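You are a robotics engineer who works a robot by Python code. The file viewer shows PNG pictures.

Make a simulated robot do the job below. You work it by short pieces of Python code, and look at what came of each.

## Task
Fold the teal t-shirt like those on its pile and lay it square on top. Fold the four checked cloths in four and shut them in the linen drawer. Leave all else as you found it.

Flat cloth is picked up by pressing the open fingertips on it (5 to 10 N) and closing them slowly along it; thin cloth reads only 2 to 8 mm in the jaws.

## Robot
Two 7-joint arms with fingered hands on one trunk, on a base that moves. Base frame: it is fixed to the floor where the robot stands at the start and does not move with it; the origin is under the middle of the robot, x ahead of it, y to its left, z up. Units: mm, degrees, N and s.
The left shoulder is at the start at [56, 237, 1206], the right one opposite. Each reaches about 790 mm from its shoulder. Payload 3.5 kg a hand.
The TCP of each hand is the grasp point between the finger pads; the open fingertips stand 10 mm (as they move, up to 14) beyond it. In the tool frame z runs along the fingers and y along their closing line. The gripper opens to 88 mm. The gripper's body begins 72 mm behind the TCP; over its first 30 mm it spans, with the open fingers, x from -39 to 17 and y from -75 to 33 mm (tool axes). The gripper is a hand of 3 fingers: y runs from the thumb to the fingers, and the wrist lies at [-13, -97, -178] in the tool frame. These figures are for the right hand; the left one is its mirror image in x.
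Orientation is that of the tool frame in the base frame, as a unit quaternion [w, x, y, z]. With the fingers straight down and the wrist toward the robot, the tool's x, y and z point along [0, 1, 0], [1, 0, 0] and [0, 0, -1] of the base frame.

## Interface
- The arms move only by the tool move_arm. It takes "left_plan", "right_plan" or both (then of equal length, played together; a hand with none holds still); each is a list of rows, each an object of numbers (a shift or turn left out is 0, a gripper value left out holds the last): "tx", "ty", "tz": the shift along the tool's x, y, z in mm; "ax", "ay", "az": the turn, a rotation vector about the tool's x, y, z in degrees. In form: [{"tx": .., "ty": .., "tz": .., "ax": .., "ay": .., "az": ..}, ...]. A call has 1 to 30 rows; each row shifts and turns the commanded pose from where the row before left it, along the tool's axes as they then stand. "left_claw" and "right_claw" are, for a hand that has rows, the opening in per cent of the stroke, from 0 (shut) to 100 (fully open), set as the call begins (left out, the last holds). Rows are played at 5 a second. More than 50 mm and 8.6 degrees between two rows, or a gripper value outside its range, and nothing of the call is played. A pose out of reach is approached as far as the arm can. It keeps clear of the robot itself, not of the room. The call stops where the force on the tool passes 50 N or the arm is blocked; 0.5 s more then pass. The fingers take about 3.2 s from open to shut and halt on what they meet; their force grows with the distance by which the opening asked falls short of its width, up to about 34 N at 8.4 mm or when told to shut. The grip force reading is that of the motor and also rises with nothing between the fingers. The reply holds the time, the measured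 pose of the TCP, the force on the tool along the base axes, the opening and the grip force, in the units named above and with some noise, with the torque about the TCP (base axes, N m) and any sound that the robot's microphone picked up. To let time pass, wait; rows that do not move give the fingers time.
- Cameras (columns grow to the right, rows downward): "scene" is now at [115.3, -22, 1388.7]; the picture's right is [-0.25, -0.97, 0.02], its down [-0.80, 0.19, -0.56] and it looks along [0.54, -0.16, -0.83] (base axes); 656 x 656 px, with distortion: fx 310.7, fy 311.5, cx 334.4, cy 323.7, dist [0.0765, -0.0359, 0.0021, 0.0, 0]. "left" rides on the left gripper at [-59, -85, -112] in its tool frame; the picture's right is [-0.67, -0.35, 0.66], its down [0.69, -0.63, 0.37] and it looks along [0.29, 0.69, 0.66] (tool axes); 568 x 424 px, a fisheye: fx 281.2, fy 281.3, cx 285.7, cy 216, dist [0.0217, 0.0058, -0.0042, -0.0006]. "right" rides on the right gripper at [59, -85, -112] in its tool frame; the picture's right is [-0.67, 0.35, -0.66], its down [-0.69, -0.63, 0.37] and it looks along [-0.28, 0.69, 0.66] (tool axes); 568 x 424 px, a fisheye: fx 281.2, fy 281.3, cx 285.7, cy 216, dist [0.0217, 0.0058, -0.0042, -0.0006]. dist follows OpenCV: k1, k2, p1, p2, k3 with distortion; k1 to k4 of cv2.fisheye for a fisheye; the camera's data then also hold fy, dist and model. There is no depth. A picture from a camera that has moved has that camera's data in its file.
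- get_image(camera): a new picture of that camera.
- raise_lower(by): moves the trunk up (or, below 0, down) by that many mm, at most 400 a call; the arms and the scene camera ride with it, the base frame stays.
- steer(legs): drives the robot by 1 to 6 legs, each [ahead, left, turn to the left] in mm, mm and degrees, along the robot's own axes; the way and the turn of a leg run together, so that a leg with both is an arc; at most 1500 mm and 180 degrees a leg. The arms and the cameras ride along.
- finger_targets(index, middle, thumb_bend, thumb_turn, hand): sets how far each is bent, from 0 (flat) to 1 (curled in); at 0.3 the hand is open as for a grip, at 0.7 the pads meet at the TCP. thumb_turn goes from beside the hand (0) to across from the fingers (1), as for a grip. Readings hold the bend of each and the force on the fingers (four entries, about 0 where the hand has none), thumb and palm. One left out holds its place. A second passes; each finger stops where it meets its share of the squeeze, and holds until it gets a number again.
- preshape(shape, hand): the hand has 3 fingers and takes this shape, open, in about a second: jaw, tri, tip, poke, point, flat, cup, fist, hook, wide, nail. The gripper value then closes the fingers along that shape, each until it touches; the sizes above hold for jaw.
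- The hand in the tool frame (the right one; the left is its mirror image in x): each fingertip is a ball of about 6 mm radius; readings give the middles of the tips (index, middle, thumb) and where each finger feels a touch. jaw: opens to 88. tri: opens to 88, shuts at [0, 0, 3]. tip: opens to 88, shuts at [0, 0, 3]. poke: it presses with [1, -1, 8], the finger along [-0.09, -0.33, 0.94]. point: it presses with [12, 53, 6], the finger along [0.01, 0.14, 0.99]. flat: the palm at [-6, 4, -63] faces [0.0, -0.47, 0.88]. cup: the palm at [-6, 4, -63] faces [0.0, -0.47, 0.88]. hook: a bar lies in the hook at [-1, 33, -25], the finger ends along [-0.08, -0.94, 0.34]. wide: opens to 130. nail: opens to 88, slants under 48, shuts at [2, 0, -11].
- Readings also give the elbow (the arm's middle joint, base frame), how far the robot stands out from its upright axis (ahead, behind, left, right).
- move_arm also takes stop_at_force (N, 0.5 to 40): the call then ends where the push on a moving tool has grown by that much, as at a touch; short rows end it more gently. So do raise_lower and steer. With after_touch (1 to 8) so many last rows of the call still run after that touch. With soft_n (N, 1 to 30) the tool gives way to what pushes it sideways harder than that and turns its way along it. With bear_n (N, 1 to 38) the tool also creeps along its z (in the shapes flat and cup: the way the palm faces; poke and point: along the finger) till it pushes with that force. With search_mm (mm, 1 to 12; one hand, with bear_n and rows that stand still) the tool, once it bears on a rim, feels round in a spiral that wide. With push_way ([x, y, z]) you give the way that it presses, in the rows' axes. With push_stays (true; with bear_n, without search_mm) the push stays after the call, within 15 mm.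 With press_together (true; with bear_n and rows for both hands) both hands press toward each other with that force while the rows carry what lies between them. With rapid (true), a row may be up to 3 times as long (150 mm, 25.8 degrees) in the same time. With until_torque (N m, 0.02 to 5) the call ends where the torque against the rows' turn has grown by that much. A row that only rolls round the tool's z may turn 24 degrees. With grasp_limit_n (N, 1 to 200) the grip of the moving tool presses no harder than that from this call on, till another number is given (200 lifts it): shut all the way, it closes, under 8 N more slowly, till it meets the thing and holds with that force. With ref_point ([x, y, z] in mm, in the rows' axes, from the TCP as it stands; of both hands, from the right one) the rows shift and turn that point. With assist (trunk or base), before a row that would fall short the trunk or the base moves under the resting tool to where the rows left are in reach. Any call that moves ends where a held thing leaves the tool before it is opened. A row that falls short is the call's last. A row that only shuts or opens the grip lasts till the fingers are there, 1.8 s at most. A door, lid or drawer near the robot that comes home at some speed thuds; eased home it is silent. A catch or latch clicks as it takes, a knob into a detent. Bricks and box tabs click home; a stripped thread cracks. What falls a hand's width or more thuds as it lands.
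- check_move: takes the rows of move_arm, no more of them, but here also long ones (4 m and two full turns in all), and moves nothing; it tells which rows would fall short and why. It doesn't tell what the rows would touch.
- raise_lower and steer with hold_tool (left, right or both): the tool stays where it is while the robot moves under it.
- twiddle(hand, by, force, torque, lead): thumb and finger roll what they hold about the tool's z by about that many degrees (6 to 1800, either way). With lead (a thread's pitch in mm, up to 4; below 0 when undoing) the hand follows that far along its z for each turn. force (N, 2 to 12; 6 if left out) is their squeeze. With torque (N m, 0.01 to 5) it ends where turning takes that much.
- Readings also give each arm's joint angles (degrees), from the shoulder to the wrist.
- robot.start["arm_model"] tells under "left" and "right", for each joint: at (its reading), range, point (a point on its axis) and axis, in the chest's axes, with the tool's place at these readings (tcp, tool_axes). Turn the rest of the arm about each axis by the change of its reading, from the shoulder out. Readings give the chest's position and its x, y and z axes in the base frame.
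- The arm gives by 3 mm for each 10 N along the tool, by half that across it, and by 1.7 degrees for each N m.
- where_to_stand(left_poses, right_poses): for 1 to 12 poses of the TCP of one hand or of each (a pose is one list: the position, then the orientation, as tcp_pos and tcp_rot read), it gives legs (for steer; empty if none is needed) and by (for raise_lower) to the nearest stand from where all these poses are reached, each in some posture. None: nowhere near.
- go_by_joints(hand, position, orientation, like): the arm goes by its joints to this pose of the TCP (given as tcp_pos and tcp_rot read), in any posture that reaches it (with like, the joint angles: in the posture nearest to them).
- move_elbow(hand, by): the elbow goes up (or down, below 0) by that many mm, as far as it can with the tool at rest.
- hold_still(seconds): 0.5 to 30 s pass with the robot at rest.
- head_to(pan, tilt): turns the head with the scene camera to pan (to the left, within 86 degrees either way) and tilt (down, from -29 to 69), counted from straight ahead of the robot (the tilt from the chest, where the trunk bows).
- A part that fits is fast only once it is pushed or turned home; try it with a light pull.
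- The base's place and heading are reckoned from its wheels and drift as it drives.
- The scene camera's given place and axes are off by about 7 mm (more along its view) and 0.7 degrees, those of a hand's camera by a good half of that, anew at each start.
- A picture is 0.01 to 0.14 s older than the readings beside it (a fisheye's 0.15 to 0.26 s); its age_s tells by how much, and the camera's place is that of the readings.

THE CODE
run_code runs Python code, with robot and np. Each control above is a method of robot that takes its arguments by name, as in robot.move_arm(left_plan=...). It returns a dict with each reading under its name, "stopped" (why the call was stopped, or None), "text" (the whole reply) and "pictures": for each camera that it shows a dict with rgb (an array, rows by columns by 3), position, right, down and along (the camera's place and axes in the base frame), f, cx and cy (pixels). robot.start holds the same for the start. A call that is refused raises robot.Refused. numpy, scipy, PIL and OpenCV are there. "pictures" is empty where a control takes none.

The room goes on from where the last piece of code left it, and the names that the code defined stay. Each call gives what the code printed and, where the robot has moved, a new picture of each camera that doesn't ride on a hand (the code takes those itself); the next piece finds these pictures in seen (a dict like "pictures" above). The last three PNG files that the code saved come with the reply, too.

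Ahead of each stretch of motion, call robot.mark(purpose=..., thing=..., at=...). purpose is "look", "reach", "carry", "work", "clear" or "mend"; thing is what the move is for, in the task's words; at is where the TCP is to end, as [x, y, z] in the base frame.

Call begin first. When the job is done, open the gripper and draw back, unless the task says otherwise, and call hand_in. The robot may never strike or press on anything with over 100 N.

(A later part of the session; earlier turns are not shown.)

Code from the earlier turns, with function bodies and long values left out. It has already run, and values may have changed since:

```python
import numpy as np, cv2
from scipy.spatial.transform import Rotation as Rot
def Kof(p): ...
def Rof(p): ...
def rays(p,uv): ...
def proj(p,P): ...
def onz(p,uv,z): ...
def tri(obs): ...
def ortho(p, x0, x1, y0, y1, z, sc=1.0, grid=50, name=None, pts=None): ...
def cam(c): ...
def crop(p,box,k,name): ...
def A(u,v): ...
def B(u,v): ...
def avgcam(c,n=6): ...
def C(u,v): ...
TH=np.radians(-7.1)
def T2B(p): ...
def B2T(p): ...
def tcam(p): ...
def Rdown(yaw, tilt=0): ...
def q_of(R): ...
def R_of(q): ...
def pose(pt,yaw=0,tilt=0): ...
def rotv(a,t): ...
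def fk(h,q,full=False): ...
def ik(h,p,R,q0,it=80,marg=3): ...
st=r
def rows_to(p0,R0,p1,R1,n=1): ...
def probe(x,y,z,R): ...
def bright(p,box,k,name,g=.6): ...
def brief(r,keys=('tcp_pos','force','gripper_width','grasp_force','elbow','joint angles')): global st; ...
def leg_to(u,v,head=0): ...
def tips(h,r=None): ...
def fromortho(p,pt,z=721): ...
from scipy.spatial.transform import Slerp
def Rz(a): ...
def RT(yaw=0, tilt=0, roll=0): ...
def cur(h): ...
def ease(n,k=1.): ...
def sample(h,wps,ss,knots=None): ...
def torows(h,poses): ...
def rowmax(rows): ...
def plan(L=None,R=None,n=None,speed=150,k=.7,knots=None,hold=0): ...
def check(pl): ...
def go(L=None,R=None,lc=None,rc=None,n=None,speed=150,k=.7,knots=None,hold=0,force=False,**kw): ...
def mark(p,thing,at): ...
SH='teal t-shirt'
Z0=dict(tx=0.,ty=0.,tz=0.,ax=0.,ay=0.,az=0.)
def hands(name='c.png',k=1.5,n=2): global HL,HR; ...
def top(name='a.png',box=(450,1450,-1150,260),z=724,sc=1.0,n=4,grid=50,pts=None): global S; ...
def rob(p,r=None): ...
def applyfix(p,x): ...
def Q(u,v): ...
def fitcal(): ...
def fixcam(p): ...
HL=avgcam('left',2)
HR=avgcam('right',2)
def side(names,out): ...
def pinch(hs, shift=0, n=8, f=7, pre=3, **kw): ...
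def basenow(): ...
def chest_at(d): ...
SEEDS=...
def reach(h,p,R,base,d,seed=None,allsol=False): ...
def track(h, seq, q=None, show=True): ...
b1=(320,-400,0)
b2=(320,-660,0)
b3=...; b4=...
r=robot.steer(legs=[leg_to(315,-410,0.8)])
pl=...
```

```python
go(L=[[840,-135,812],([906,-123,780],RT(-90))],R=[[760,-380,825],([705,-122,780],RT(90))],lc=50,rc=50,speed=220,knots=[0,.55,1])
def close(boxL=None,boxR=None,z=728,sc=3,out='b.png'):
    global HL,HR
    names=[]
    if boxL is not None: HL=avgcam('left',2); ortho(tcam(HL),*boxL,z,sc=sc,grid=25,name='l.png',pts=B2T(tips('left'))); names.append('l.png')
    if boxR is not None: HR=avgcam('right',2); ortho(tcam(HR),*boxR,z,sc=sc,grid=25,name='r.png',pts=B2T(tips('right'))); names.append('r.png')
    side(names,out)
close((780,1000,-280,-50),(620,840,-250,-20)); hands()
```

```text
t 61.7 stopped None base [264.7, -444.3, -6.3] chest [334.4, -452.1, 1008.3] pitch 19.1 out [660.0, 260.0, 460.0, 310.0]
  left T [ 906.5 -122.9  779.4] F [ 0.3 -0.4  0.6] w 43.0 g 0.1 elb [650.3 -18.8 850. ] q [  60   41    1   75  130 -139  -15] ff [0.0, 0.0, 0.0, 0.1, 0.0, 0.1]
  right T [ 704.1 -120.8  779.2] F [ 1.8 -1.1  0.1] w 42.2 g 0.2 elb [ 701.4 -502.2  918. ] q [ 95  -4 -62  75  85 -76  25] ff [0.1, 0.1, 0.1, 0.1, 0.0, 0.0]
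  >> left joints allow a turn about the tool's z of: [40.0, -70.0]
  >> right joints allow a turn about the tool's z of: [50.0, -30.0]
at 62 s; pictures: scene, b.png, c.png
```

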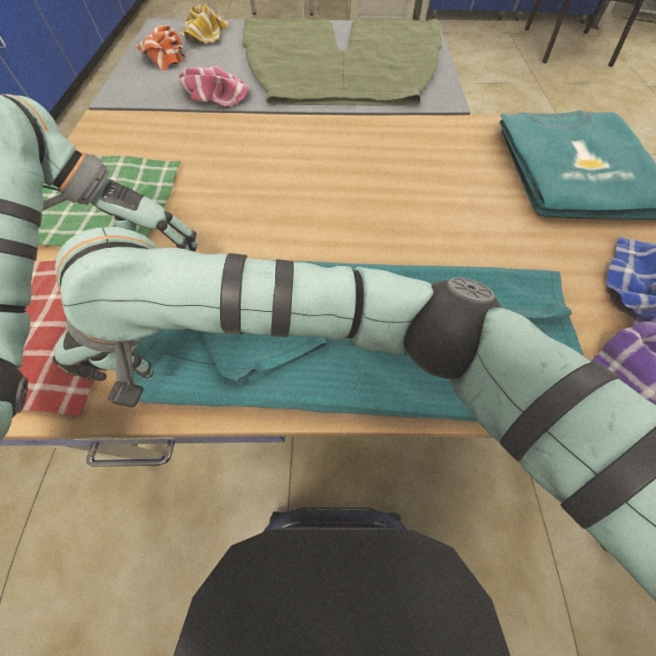

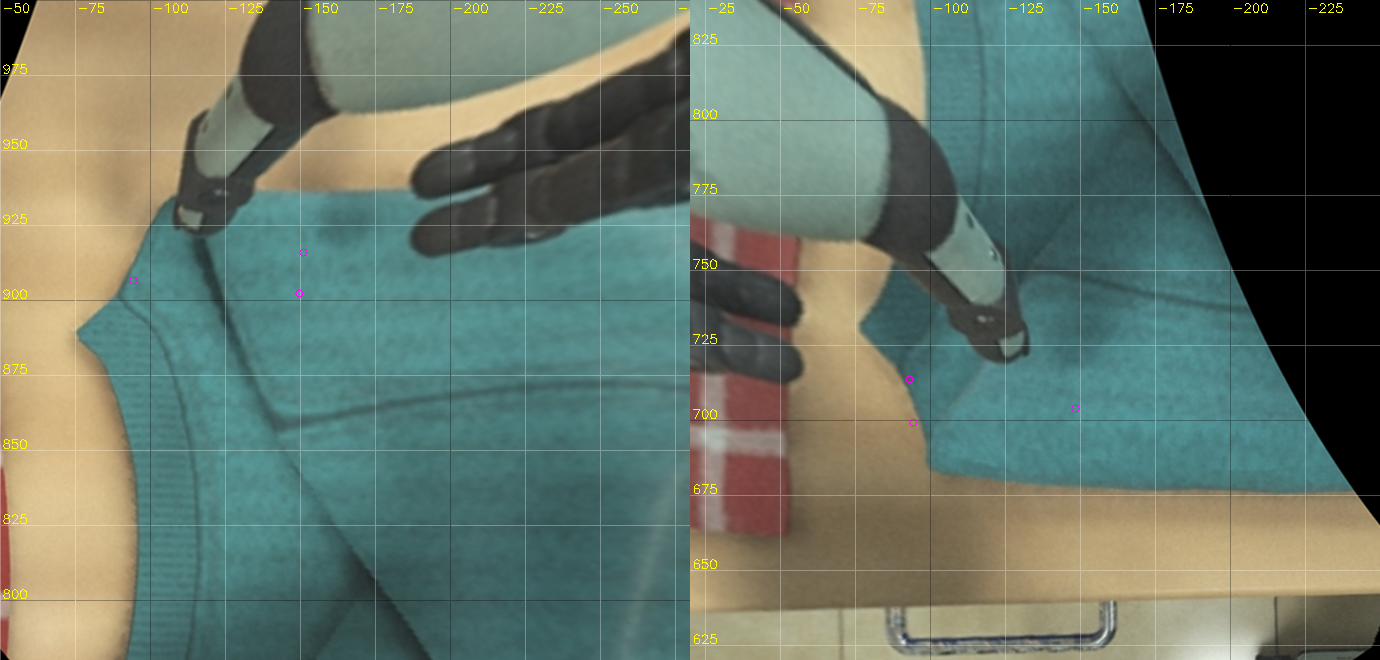

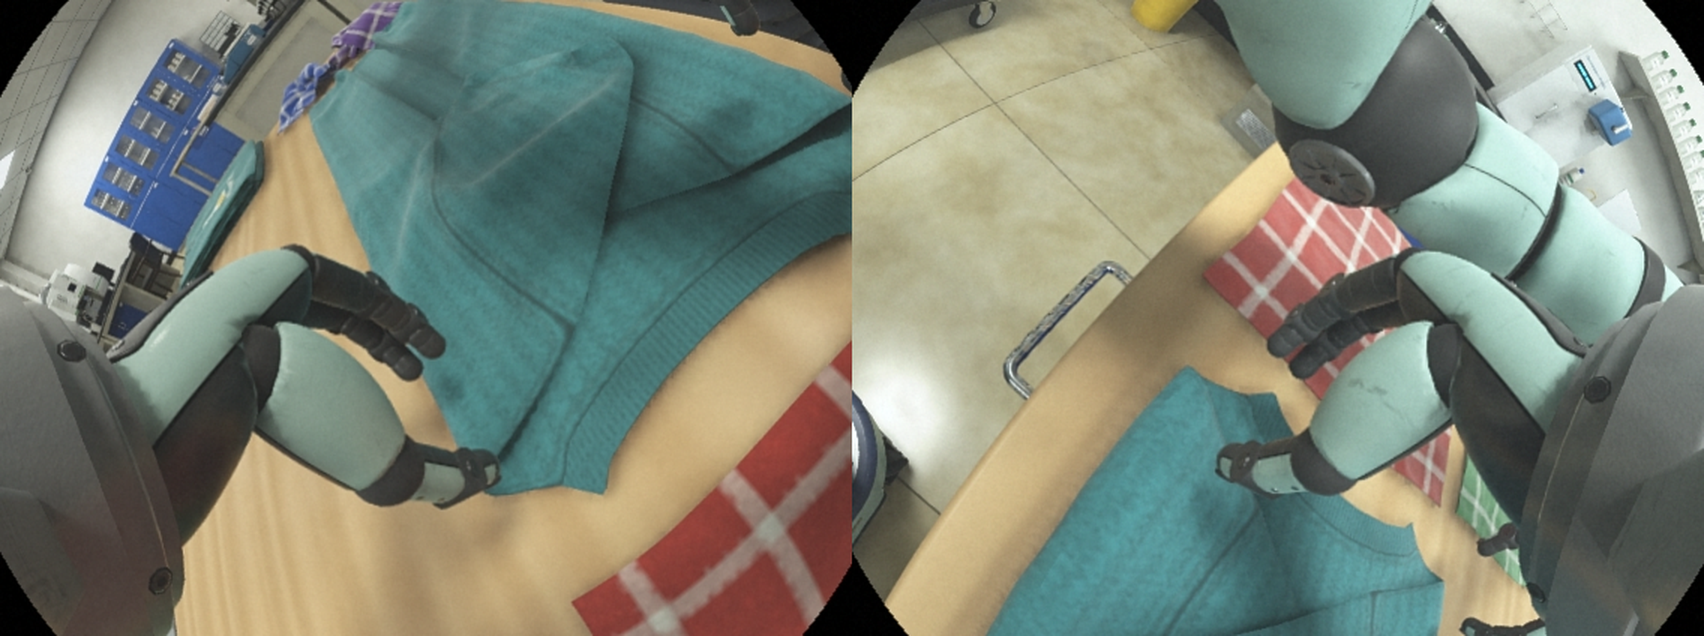

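```python
mark('reach',SH,[910,-118,732])
go(L=[([910,-118,736],RT(-90))],R=[([702,-117,736],RT(90))],n=3)
mark('work',SH,[910,-137,732])
pinch(['left','right'],dict(left=19,right=-19),n=8)
pl,pr=cur('left')[0],cur('right')[0]
go(L=[pl+[0,-8,30]],R=[pr+[0,-8,30]],n=3)
hands()
```

```text
t 63.4 stopped None base [264.7, -444.3, -6.3] chest [333.9, -451.9, 1009.0] pitch 19.0 out [670.0, 260.0, 440.0, 310.0]
  left T [ 910.1 -118.5  736.2] F [-0.5  0.1  0.2] w 43.2 g 0.1 elb [645.3 -35.5 830. ] q [  58   36    5   71  121 -138  -23] ff [0.0, 0.0, 0.1, 0.0, 0.0, 0.0]
  right T [ 702.5 -116.9  735.8] F [ 1.9 -1.2  2.5] w 42.2 g 0.1 elb [ 700.6 -503.3  916. ] q [ 95  -3 -70  72  84 -64  22] ff [0.1, 0.0, 0.1, 0.0, 0.0, 0.0]
  >> left joints allow a turn about the tool's z of: [60.0, -60.0]
  >> right joints allow a turn about the tool's z of: [40.0, -30.0]
t 64.6 stopped None base [264.7, -444.3, -6.3] chest [332.8, -452.1, 1009.2] pitch 19.0 out [670.0, 260.0, 440.0, 310.0]
  left T [ 910.4 -119.2  732.4] F [-1.1  0.3  5.6] w 43.7 g 0.0 elb [645.6 -37.5 828. ] q [  58   35    5   70  120 -137  -24] ff [0.0, 0.1, 0.0, 0.1, 0.1, 0.0]
  right T [ 701.9 -117.   733.6] F [ 1.7 -0.9  3.4] w 43.2 g 0.1 elb [ 699.6 -503.4  915. ] q [ 95  -4 -71  72  84 -64  21] ff [0.0, 0.0, 0.1, 0.0, 0.0, 0.0]
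  >> left_mean force: [-0.77, 0.36, 2.81]
  >> right_mean force: [1.62, -1.27, 2.81]
  >> left joints allow a turn about the tool's z of: [70.0, -50.0]
  >> right joints allow a turn about the tool's z of: [40.0, -30.0]
t 66.9 stopped None base [264.7, -444.3, -6.3] chest [331.7, -453.2, 1009.3] pitch 18.9 out [670.0, 260.0, 430.0, 310.0]
  left T [ 910.4 -139.   733.2] F [-0.3 -1.3  8. ] w 0.0 g 23.9 elb [646.4 -44.4 824. ] q [  58   34    4   72  119 -136  -23] ff [0.1, 0.0, 0.0, 0.0, 0.1, 0.0]
  right T [ 701.9 -136.4  732.9] F [ 0.7 -1.1  9.2] w 0.0 g 33.7 elb [ 707.9 -521.5  911. ] q [ 93   0 -71  77  83 -65  23] ff [0.0, 0.0, 0.0, 0.0, 0.0, 0.0]
  >> left joints allow a turn about the tool's z of: [70.0, -60.0]
  >> right joints allow a turn about the tool's z of: [50.0, -40.0]
t 68.1 stopped None base [264.7, -444.3, -6.3] chest [334.1, -452.2, 1009.0] pitch 19.0 out [670.0, 260.0, 440.0, 310.0]
  left T [ 910.8 -146.   759.9] F [-7.8  0.1 17.2] w 0.0 g 33.9 elb [651.4 -35.8 837. ] q [  59   37    1   75  124 -136  -18] ff [0.0, 0.0, 0.1, 0.1, 0.0, 0.1]
  right T [ 702.6 -144.   759.9] F [ 1.9 -0.7 -1.6] w 0.0 g 33.9 elb [ 716.9 -529.4  926. ] q [ 96   3 -70  82  85 -68  26] ff [0.1, 0.1, 0.0, 0.0, 0.0, 0.0]
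  >> left joints allow a turn about the tool's z of: [50.0, -70.0]
  >> right joints allow a turn about the tool's z of: [50.0, -40.0]
at 68 s; pictures: scene, c.png
```

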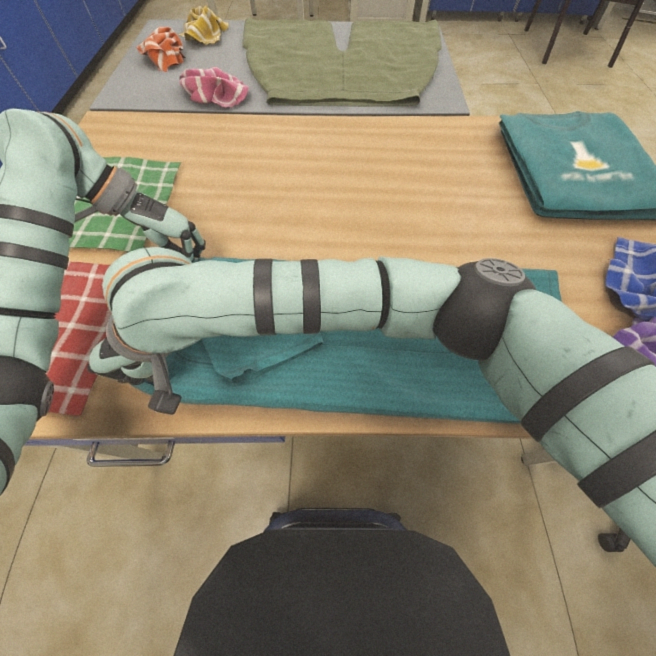

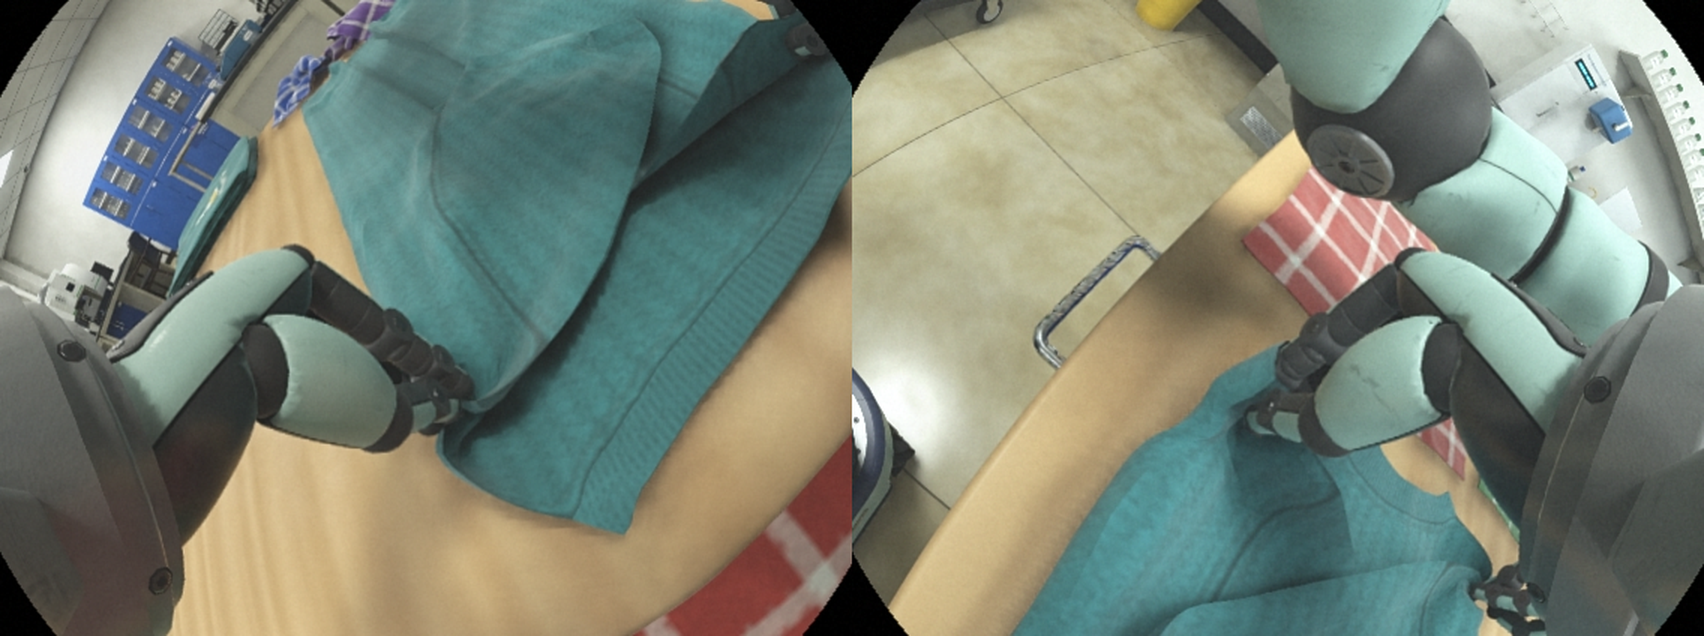

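```python
print(st['text'])
HL=avgcam('left',4);HR=avgcam('right',4)
bright(HL,(240,0,568,380),3.5,'a.png',.8); bright(HR,(150,180,500,424),4,'b.png',.8)
```

```text
t: 68.1
left_tcp_pos: [885.8, -257.5, 759.9]
left_tcp_rot: [0.001, 0.998, -0.063, 0.001]
left_force: [-7.7, 1.1, 17.2]
left_ft_torque: [0.16, -0.13, 0.03]
left_gripper_width: 0.0
left_grasp_force: 33.9
left_shape: jaw
left_bend: [0.7, 0.73, 0.73, 1.0]
left_finger forces: [0.0, 0.0, 0.1, 0.1, 0.0, 0.1]
left_fingertips: [[-6.1, 1.1, 3.4], [8.8, -0.9, -0.4], [1.1, 1.1, 1.4]]
left_joint angles: [59.4, 36.7, 0.8, 75.0, 123.7, -136.0, -17.9]
left_elbow: [642.0, -116.0, 837.0]
right_tcp_pos: [679.4, -229.7, 759.9]
right_tcp_rot: [0.0, 0.062, 0.998, 0.002]
right_force: [1.8, -0.9, -1.6]
right_ft_torque: [0.21, 0.32, -0.03]
right_gripper_width: 0.0
right_grasp_force: 33.9
right_shape: jaw
right_bend: [0.71, 0.71, 0.7, 1.0]
right_finger forces: [0.1, 0.1, 0.0, 0.0, 0.0, 0.0]
right_fingertips: [[5.8, 0.2, 2.7], [-9.8, -0.6, 3.9], [-2.0, -7.3, 2.5]]
right_joint angles: [95.8, 2.7, -69.5, 81.6, 85.4, -67.8, 26.5]
right_elbow: [646.0, -614.0, 926.0]
left joints allow a turn about the tool's z of: [50.0, -70.0]
right joints allow a turn about the tool's z of: [50.0, -40.0]
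trunk travel left (down, up): [-100.0, 355.0]
robot x, y, heading: [264.7, -444.3, -6.3]
stands out: [670.0, 260.0, 440.0, 310.0]
chest position: [334.1, -452.2, 1009.0]
chest axes: [[0.939, -0.1036, -0.3281], [0.1091, 0.994, -0.0016], [0.3263, -0.0343, 0.9446]]
head pan, tilt: [0.0, 41.9]
at 69 s; pictures: a.png, b.png
```

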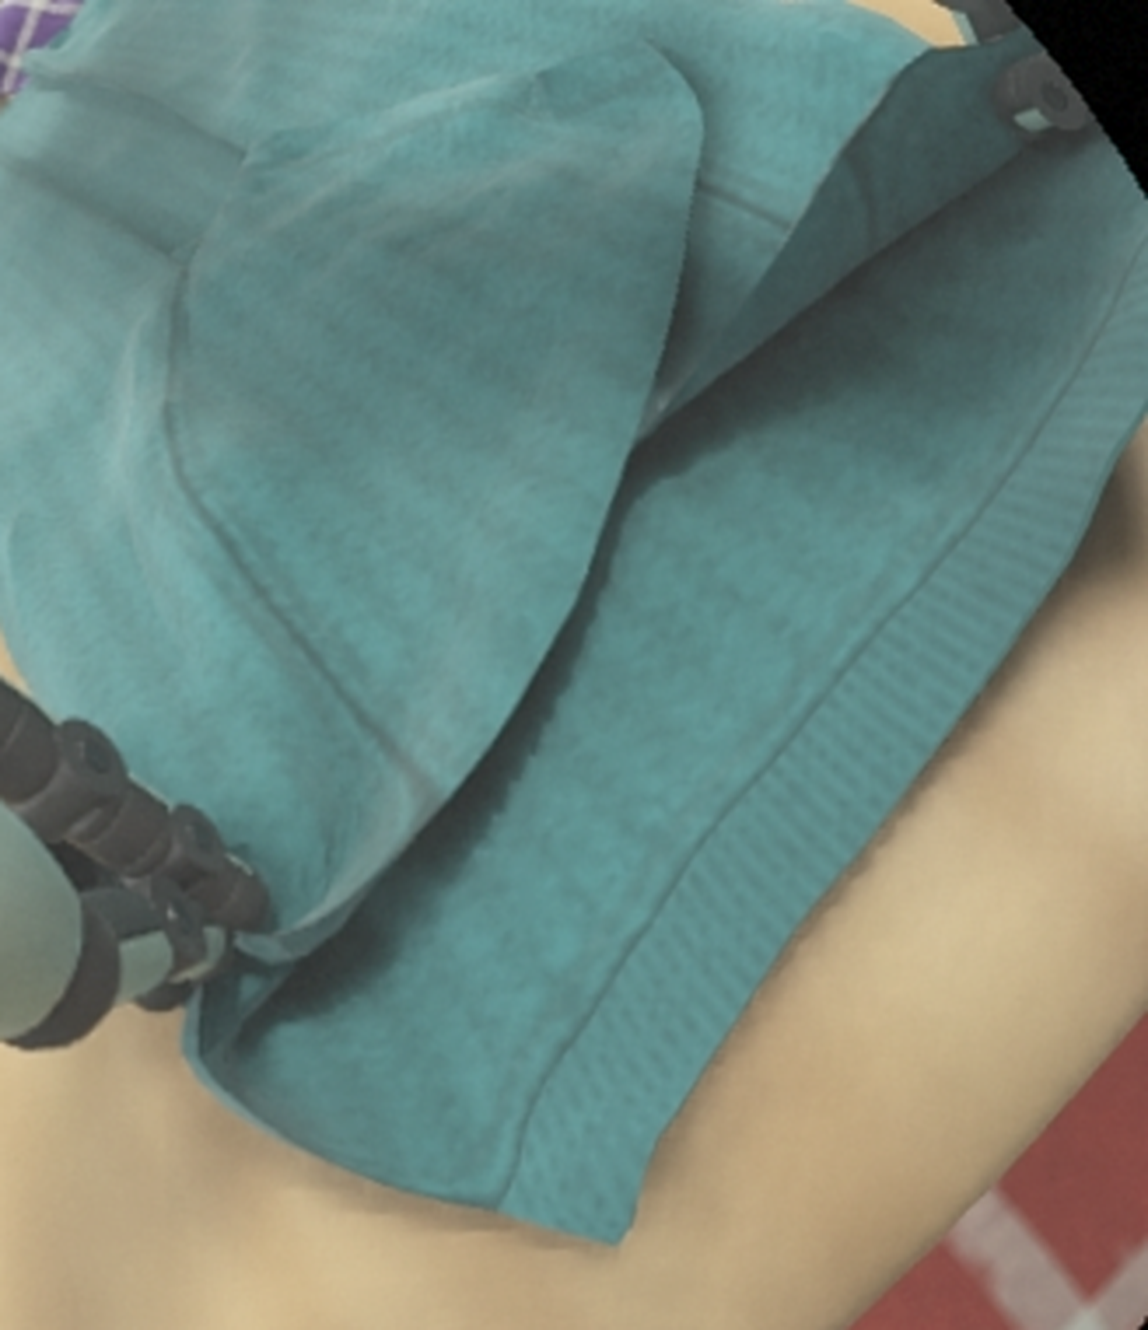

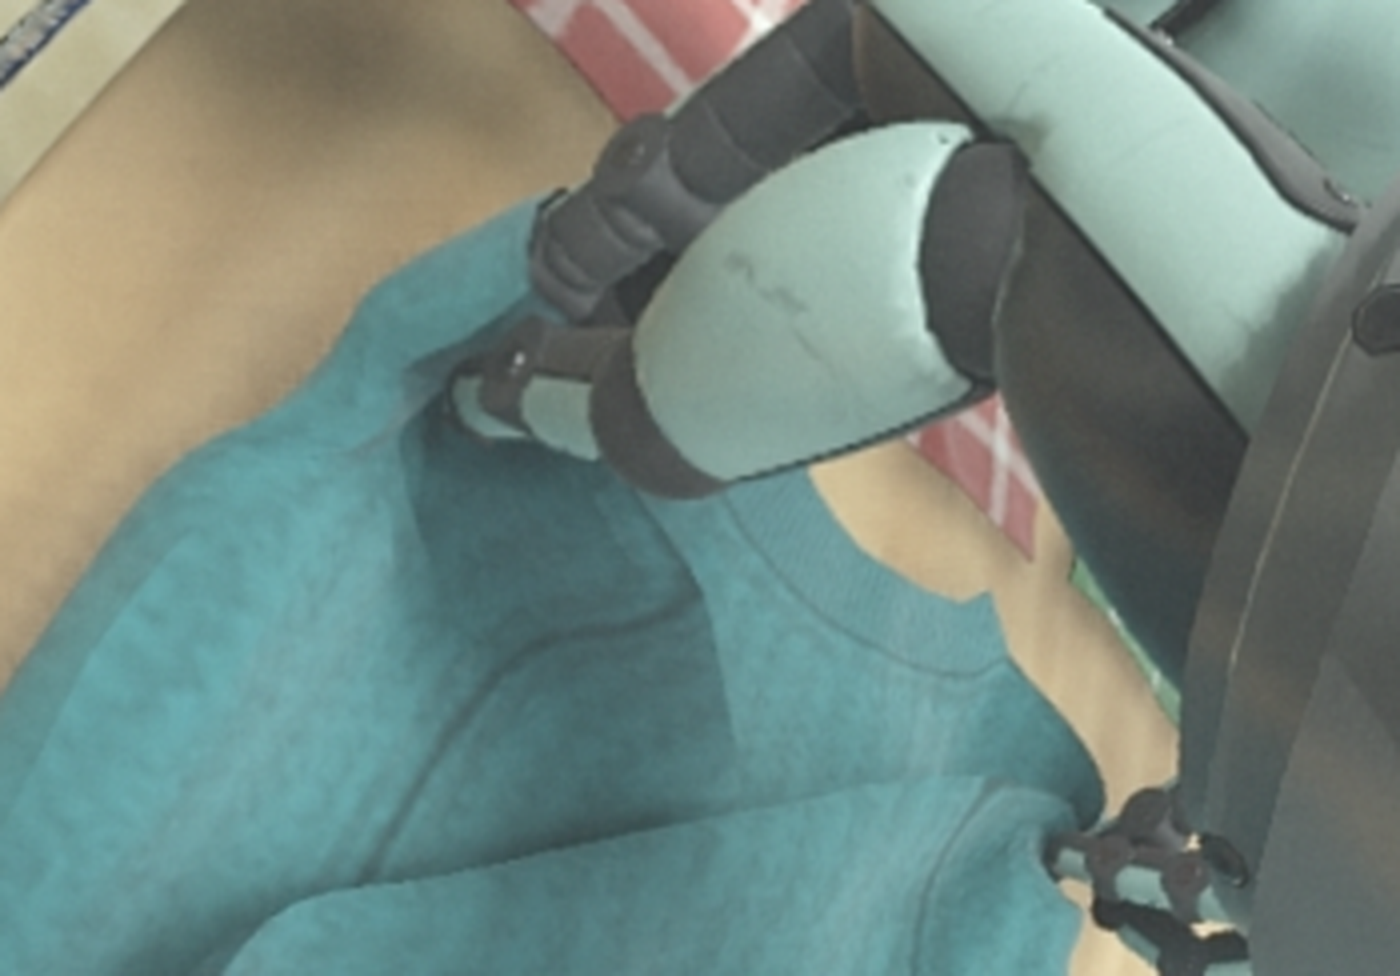

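```python
mark('mend',SH,[906,-125,745])
go(L=[[910,-139,738],[910,-137,737],([908,-122,738],RT(-90,2)),([906,-122,748],RT(-90,4))],R=[[702,-136,738],[702,-135,737],([704,-120,738],RT(90,-2)),([708,-122,748],RT(90,-4))],lc=48,rc=48,n=13,knots=[0,.2,.3,.85,1],k=0)
close((780,1000,-280,-50),(620,840,-250,-20)); hands()
```

```text
t 71.6 stopped None base [264.7, -444.3, -6.3] chest [334.0, -451.9, 1008.7] pitch 19.1 out [660.0, 260.0, 450.0, 310.0]
  left T [ 906.1 -121.5  747.2] F [-0.9 -1.5 -0.3] w 43.2 g 0.1 elb [642.1 -25.8 833. ] q [  57   38    4   72  126 -136  -23] ff [0.0, 0.0, 0.0, 0.0, 0.0, 0.0]
  right T [ 707.8 -122.8  747.5] F [ 1.9 -1.1 -1.6] w 42.5 g 0.0 elb [ 711.5 -493.8  974. ] q [107  -1 -80  70  97 -58  21] ff [0.0, 0.0, 0.0, 0.1, 0.0, 0.0]
  >> left joints allow a turn about the tool's z of: [50.0, -70.0]
  >> right joints allow a turn about the tool's z of: [20.0, -20.0]
at 72 s; pictures: scene, b.png, c.png
```

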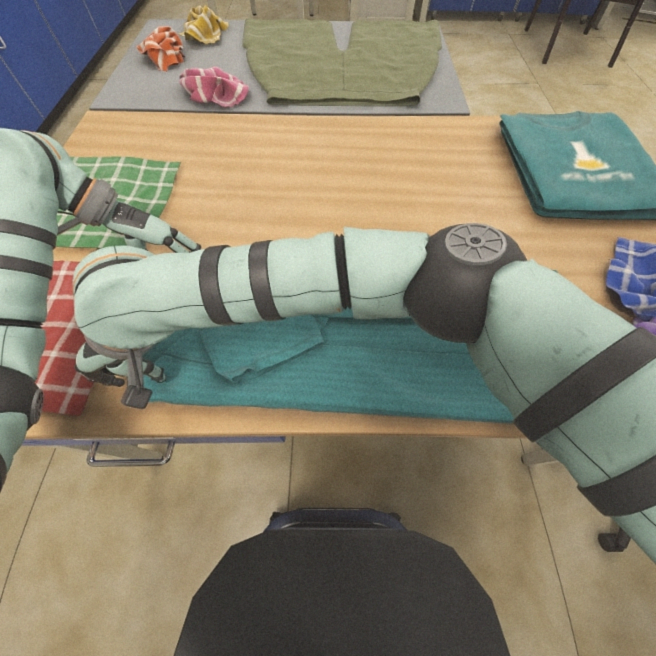

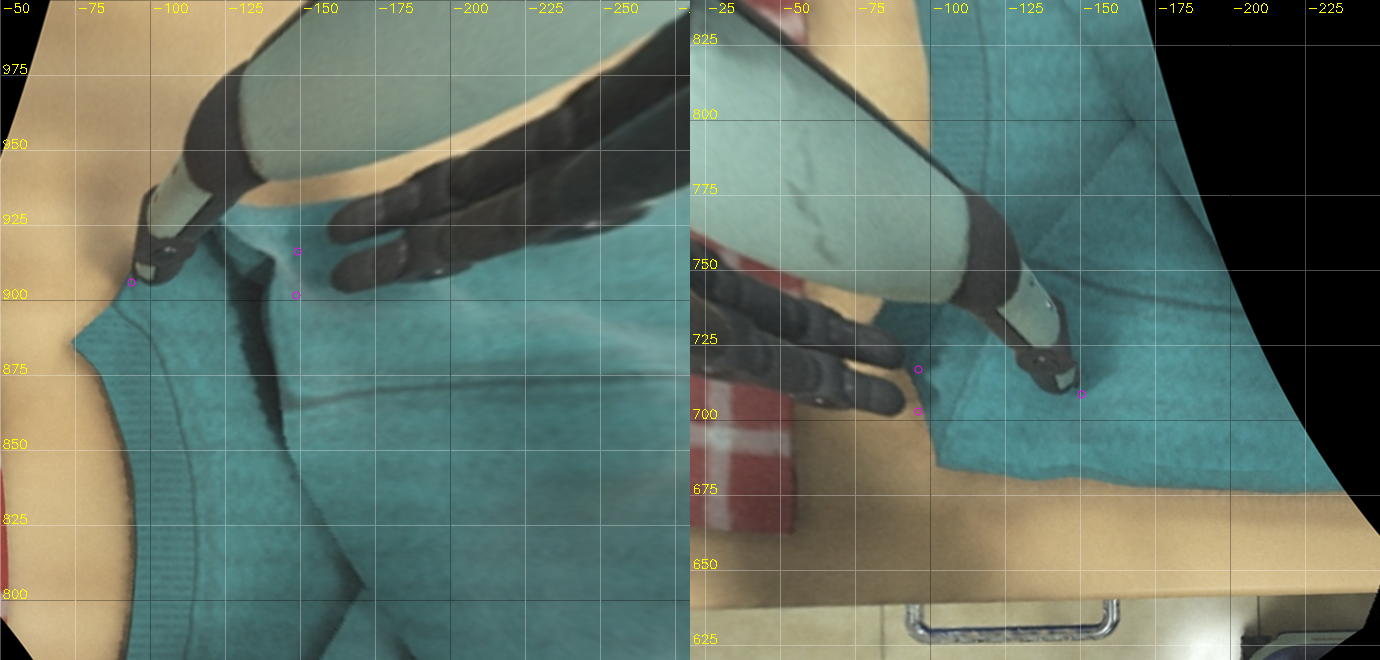

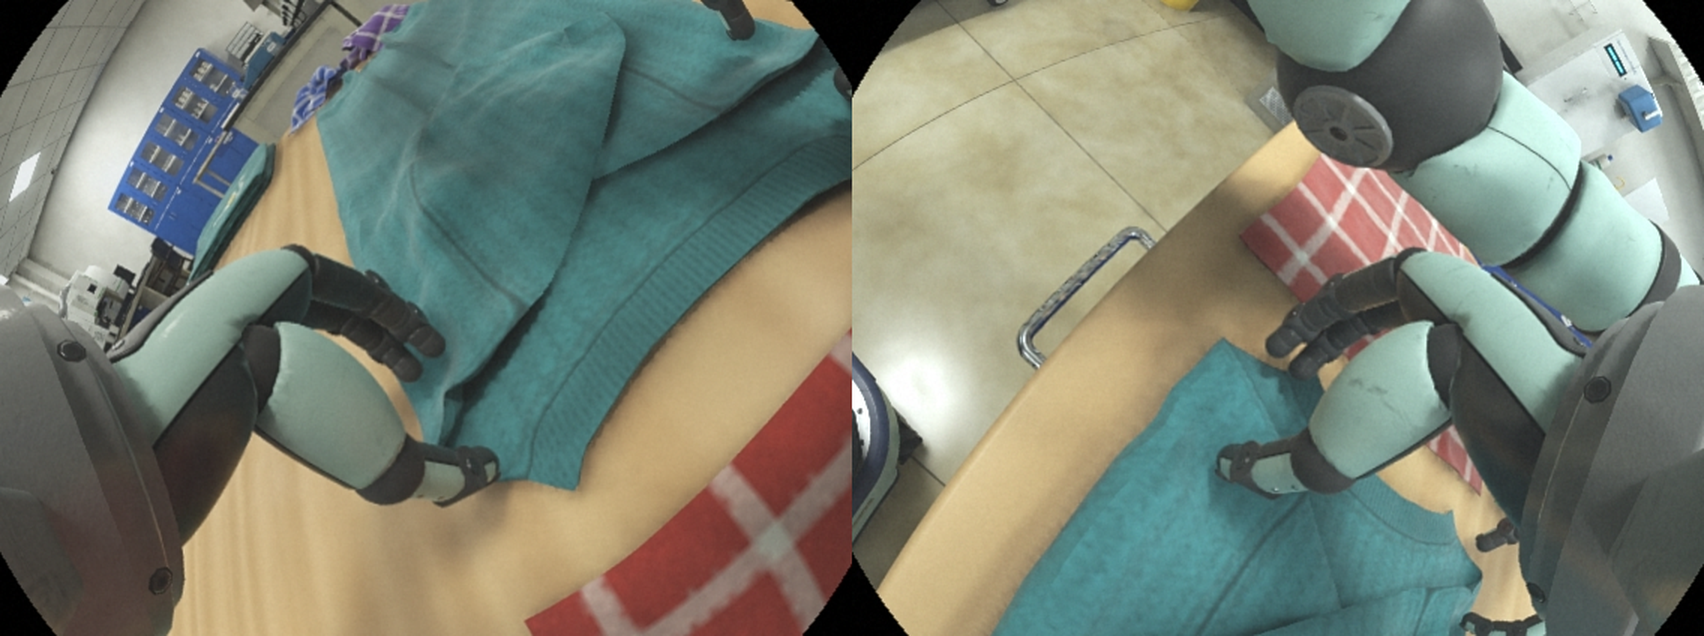

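```python
mark('mend',SH,[903,-147,733])
go(L=[([903,-129,736],RT(-90,4))],R=[([709,-129,736],RT(90,-4))],n=2)
r=robot.move_arm(left_plan=[Z0]*4,right_plan=[Z0]*4,bear_n=9); brief(r); print(B2T(tips('left')),B2T(tips('right')))
pl_=dict(left_plan=[dict(Z0,ty=2.2,ax=-.5)]*8+[Z0],right_plan=[dict(Z0,ty=-2.2,ax=.5)]*8+[Z0]); print(check(pl_))
hands('b.png')
r=robot.move_arm(**pl_,left_claw=0,right_claw=0,bear_n=9); brief(r); print(B2T(tips('left')),B2T(tips('right')))
pl,pr=cur('left')[0],cur('right')[0]
go(L=[pl+[0,-8,30]],R=[pr+[0,-8,30]],n=3)
hands()
```

```text
t 73.2 stopped None base [264.7, -444.3, -6.3] chest [334.2, -451.9, 1008.5] pitch 19.1 out [660.0, 260.0, 440.0, 310.0]
  left T [ 902.8 -129.5  736.1] F [-1.5 -1.  -0.2] w 43.2 g 0.0 elb [638.1 -34.4 821. ] q [  56   36    6   73  124 -136  -23] ff [0.1, 0.1, 0.0, 0.0, 0.0, 0.0]
  right T [ 709.1 -129.6  736.5] F [ 2.  -0.7 -1.5] w 42.5 g 0.1 elb [ 713.1 -498.7  969. ] q [106  -1 -82  71  96 -57  22] ff [0.0, 0.0, 0.0, 0.0, 0.0, 0.0]
  >> left joints allow a turn about the tool's z of: [60.0, -70.0]
  >> right joints allow a turn about the tool's z of: [20.0, -20.0]
t 74.5 stopped None base [264.7, -444.3, -6.3] chest [331.8, -452.9, 1008.9] pitch 18.9 out [660.0, 260.0, 440.0, 310.0]
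  left T [ 902.8 -130.   732.6] F [-0.4  1.5 11.8] w 41.8 g 0.0 elb [638.4 -36.4 820. ] q [  56   35    6   72  122 -136  -24] ff [0.1, 0.1, 0.1, 0.1, 0.0, 0.0]
  right T [ 708.9 -129.9  731.9] F [ 3.8  0.1 10.5] w 42.2 g 0.0 elb [ 712.2 -499.8  964. ] q [105  -1 -82  71  95 -56  21] ff [0.0, 0.0, 0.0, 0.0, 0.1, 0.1]
  >> left_mean force: [-0.76, 1.2, 6.77]
  >> right_mean force: [3.07, -0.55, 6.04]
  >> left joints allow a turn about the tool's z of: [70.0, -60.0]
  >> right joints allow a turn about the tool's z of: [20.0, -20.0]
[[ 898.2 -156.3  730.1]
 [ 911.8 -157.   731.8]
 [ 901.9 -102.7  727.9]] [[ 703.8 -102.5  727.1]
 [ 718.1 -103.4  727.8]
 [ 709.4 -157.8  731.3]]
(True, 'every row is in reach')
t 76.8 stopped None base [264.7, -444.3, -6.3] chest [332.6, -452.3, 1008.6] pitch 19.0 out [660.0, 260.0, 430.0, 310.0]
  left T [ 902.1 -147.4  732.9] F [ 0.1 -0.6  6.1] w 0.0 g 33.7 elb [637.1 -42.6 814. ] q [  55   33    6   73  124 -134  -25] ff [0.0, 0.1, 0.0, 0.0, 0.0, 0.0]
  right T [ 708.9 -147.7  731.5] F [ 1.1 -2.2  6.8] w 0.5 g 34.2 elb [ 715.6 -502.4  973. ] q [107   0 -83  73  98 -61  24] ff [0.0, 0.0, 0.0, 0.0, 0.1, 0.0]
  >> left joints allow a turn about the tool's z of: [60.0, -70.0]
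  >> right joints allow a turn about the tool's z of: [20.0, -30.0]
[[ 896.7 -148.7  729.8]
 [ 910.7 -148.9  731.9]
 [ 902.2 -135.8  728. ]] [[ 704.  -145.3  727.7]
 [ 717.8 -142.9  728.5]
 [ 709.9 -159.9  730.4]]
t 78.0 stopped None base [264.7, -444.3, -6.3] chest [334.4, -452.0, 1008.4] pitch 19.1 out [660.0, 260.0, 440.0, 310.0]
  left T [ 902.9 -155.2  760.9] F [-0.8  0.5  0.2] w 0.0 g 34.0 elb [642.2 -34.9 826. ] q [  57   36    4   76  128 -133  -20] ff [0.0, 0.0, 0.0, 0.1, 0.1, 0.0]
  right T [ 709.6 -155.5  759.2] F [ 1.  -0.9 -1.4] w 0.0 g 34.0 elb [ 722.9 -512.6  991. ] q [110   4 -81  77 100 -63  26] ff [0.0, 0.0, 0.0, 0.0, 0.1, 0.0]
  >> left joints allow a turn about the tool's z of: [50.0, -80.0]
  >> right joints allow a turn about the tool's z of: [30.0, -30.0]
at 78 s; pictures: scene, b.png, c.png
```

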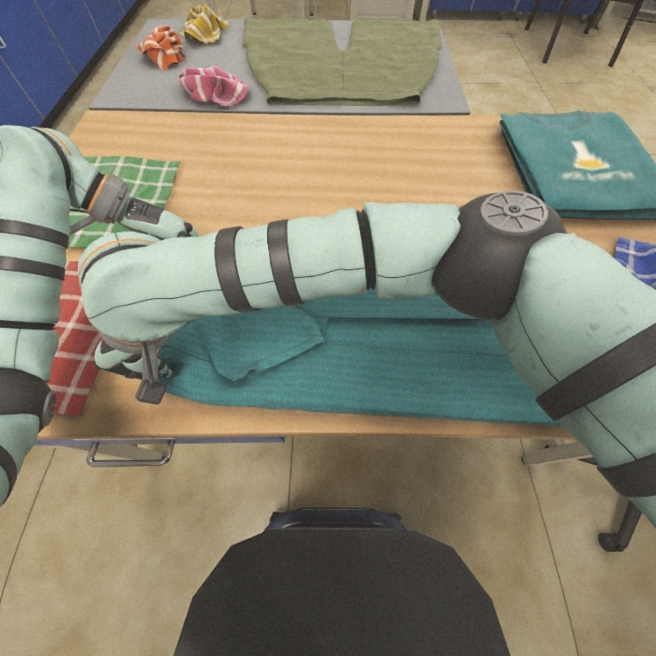

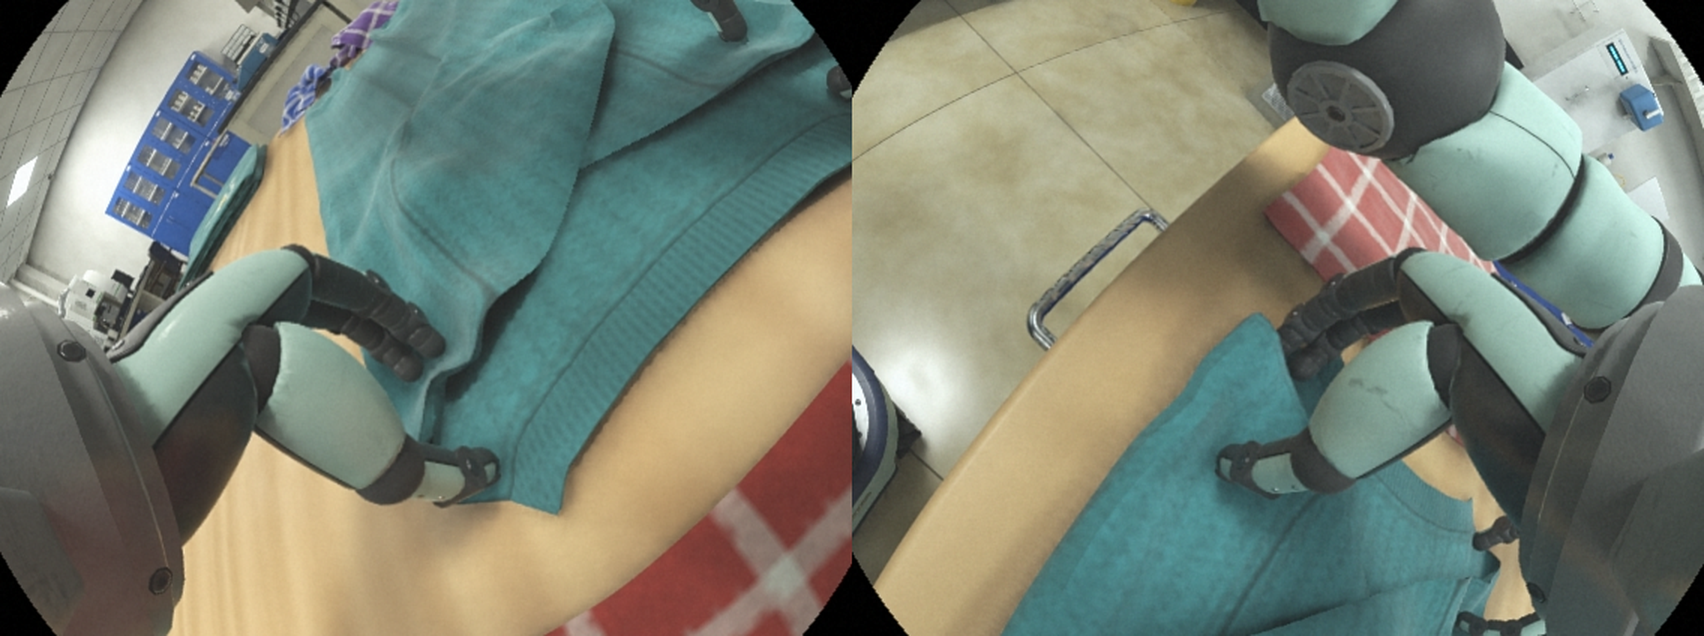

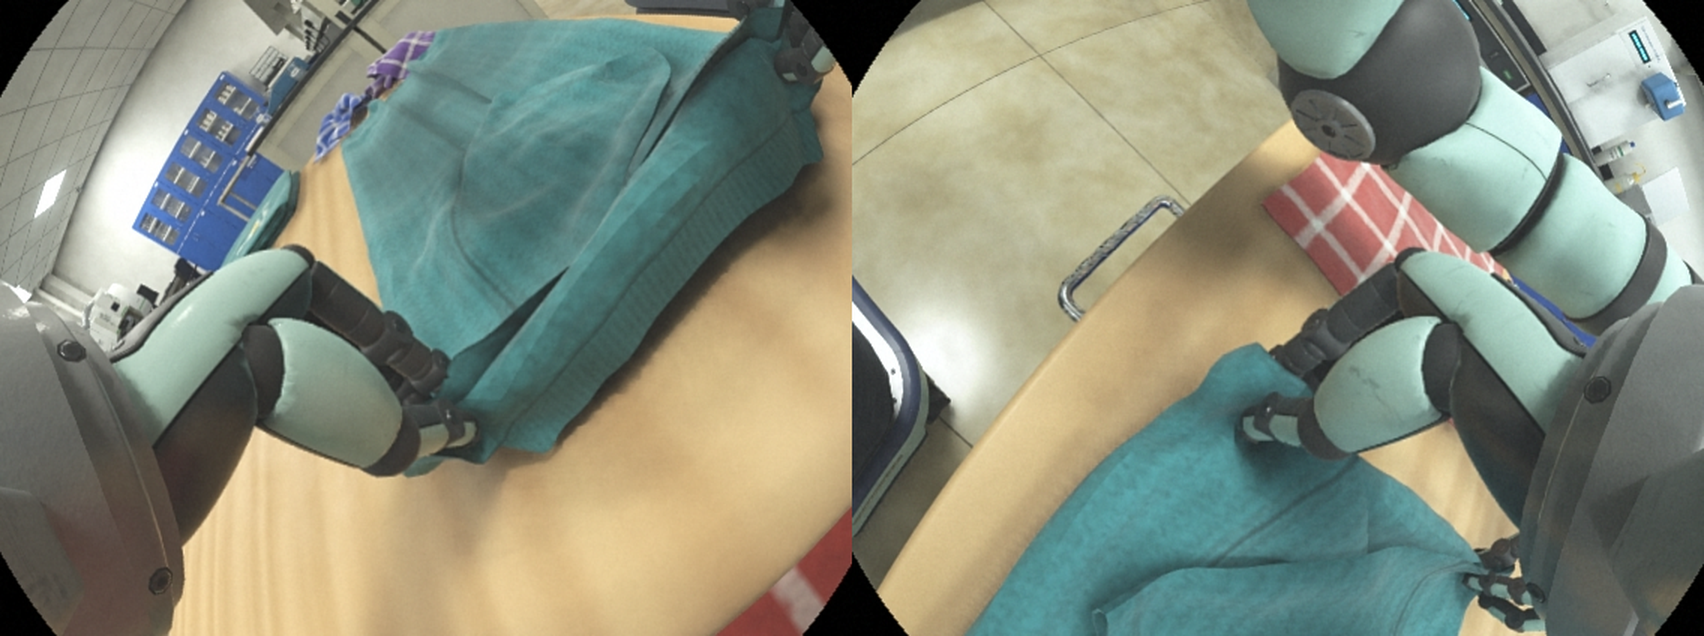

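```python
mark('work',SH,[887,-707,785])
go(L=[[902,-200,840],([900,-290,895],RT(-90,0))],R=[[708,-200,840],([706,-290,895],RT(90,2))],n=9,knots=[0,.48,1],k=.5)
r=robot.steer(legs=[[-12,-265,0]]); brief(r); print(basenow())
_=top(box=(550,1250,-900,0),sc=1.5,z=735); hands()
```

```text
t 81.2 stopped None base [264.7, -444.3, -6.3] chest [334.4, -453.2, 1008.6] pitch 19.1 out [660.0, 260.0, 400.0, 330.0]
  left T [ 900.1 -290.4  893.8] F [-0.8  0.2  0. ] w 0.0 g 33.4 elb [708.8 -76.  905. ] q [  78   35  -14   85  130 -131    8] ff [0.0, 0.1, 0.0, 0.0, 0.0, 0.0]
  right T [ 706.5 -290.5  894.6] F [ 2.  -1.2  0. ] w 0.0 g 33.6 elb [ 746.8 -679.9 1055. ] q [111  38 -69 115 106 -64  33] ff [0.0, 0.0, 0.0, 0.0, 0.1, 0.1]
  >> left joints allow a turn about the tool's z of: [40.0, -180.0]
  >> right joints allow a turn about the tool's z of: [120.0, -80.0]
t 83.7 stopped None base [217.4, -707.4, -6.7] chest [291.5, -715.0, 1008.6] pitch 19.1 out [650.0, 260.0, 400.0, 330.0]
  left T [ 889.8 -557.9  893.7] F [-1.8  0.7 -2.3] w 0.0 g 33.8 elb [ 699.8 -343.1  905. ] q [  78   35  -14   85  130 -131    8] ff [0.1, 0.1, 0.1, 0.0, 0.1, 0.0]
  right T [ 696.6 -557.4  894.3] F [3.2 0.2 0.2] w 0.0 g 33.8 elb [ 735.6 -946.3 1055. ] q [111  38 -69 115 106 -64  33] ff [0.0, 0.1, 0.0, 0.0, 0.0, 0.0]
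(np.float64(303.1686479425298), np.float64(-675.1046518168116), np.float64(0.39999999999999947))
at 84 s; pictures: scene, a.png, c.png
```

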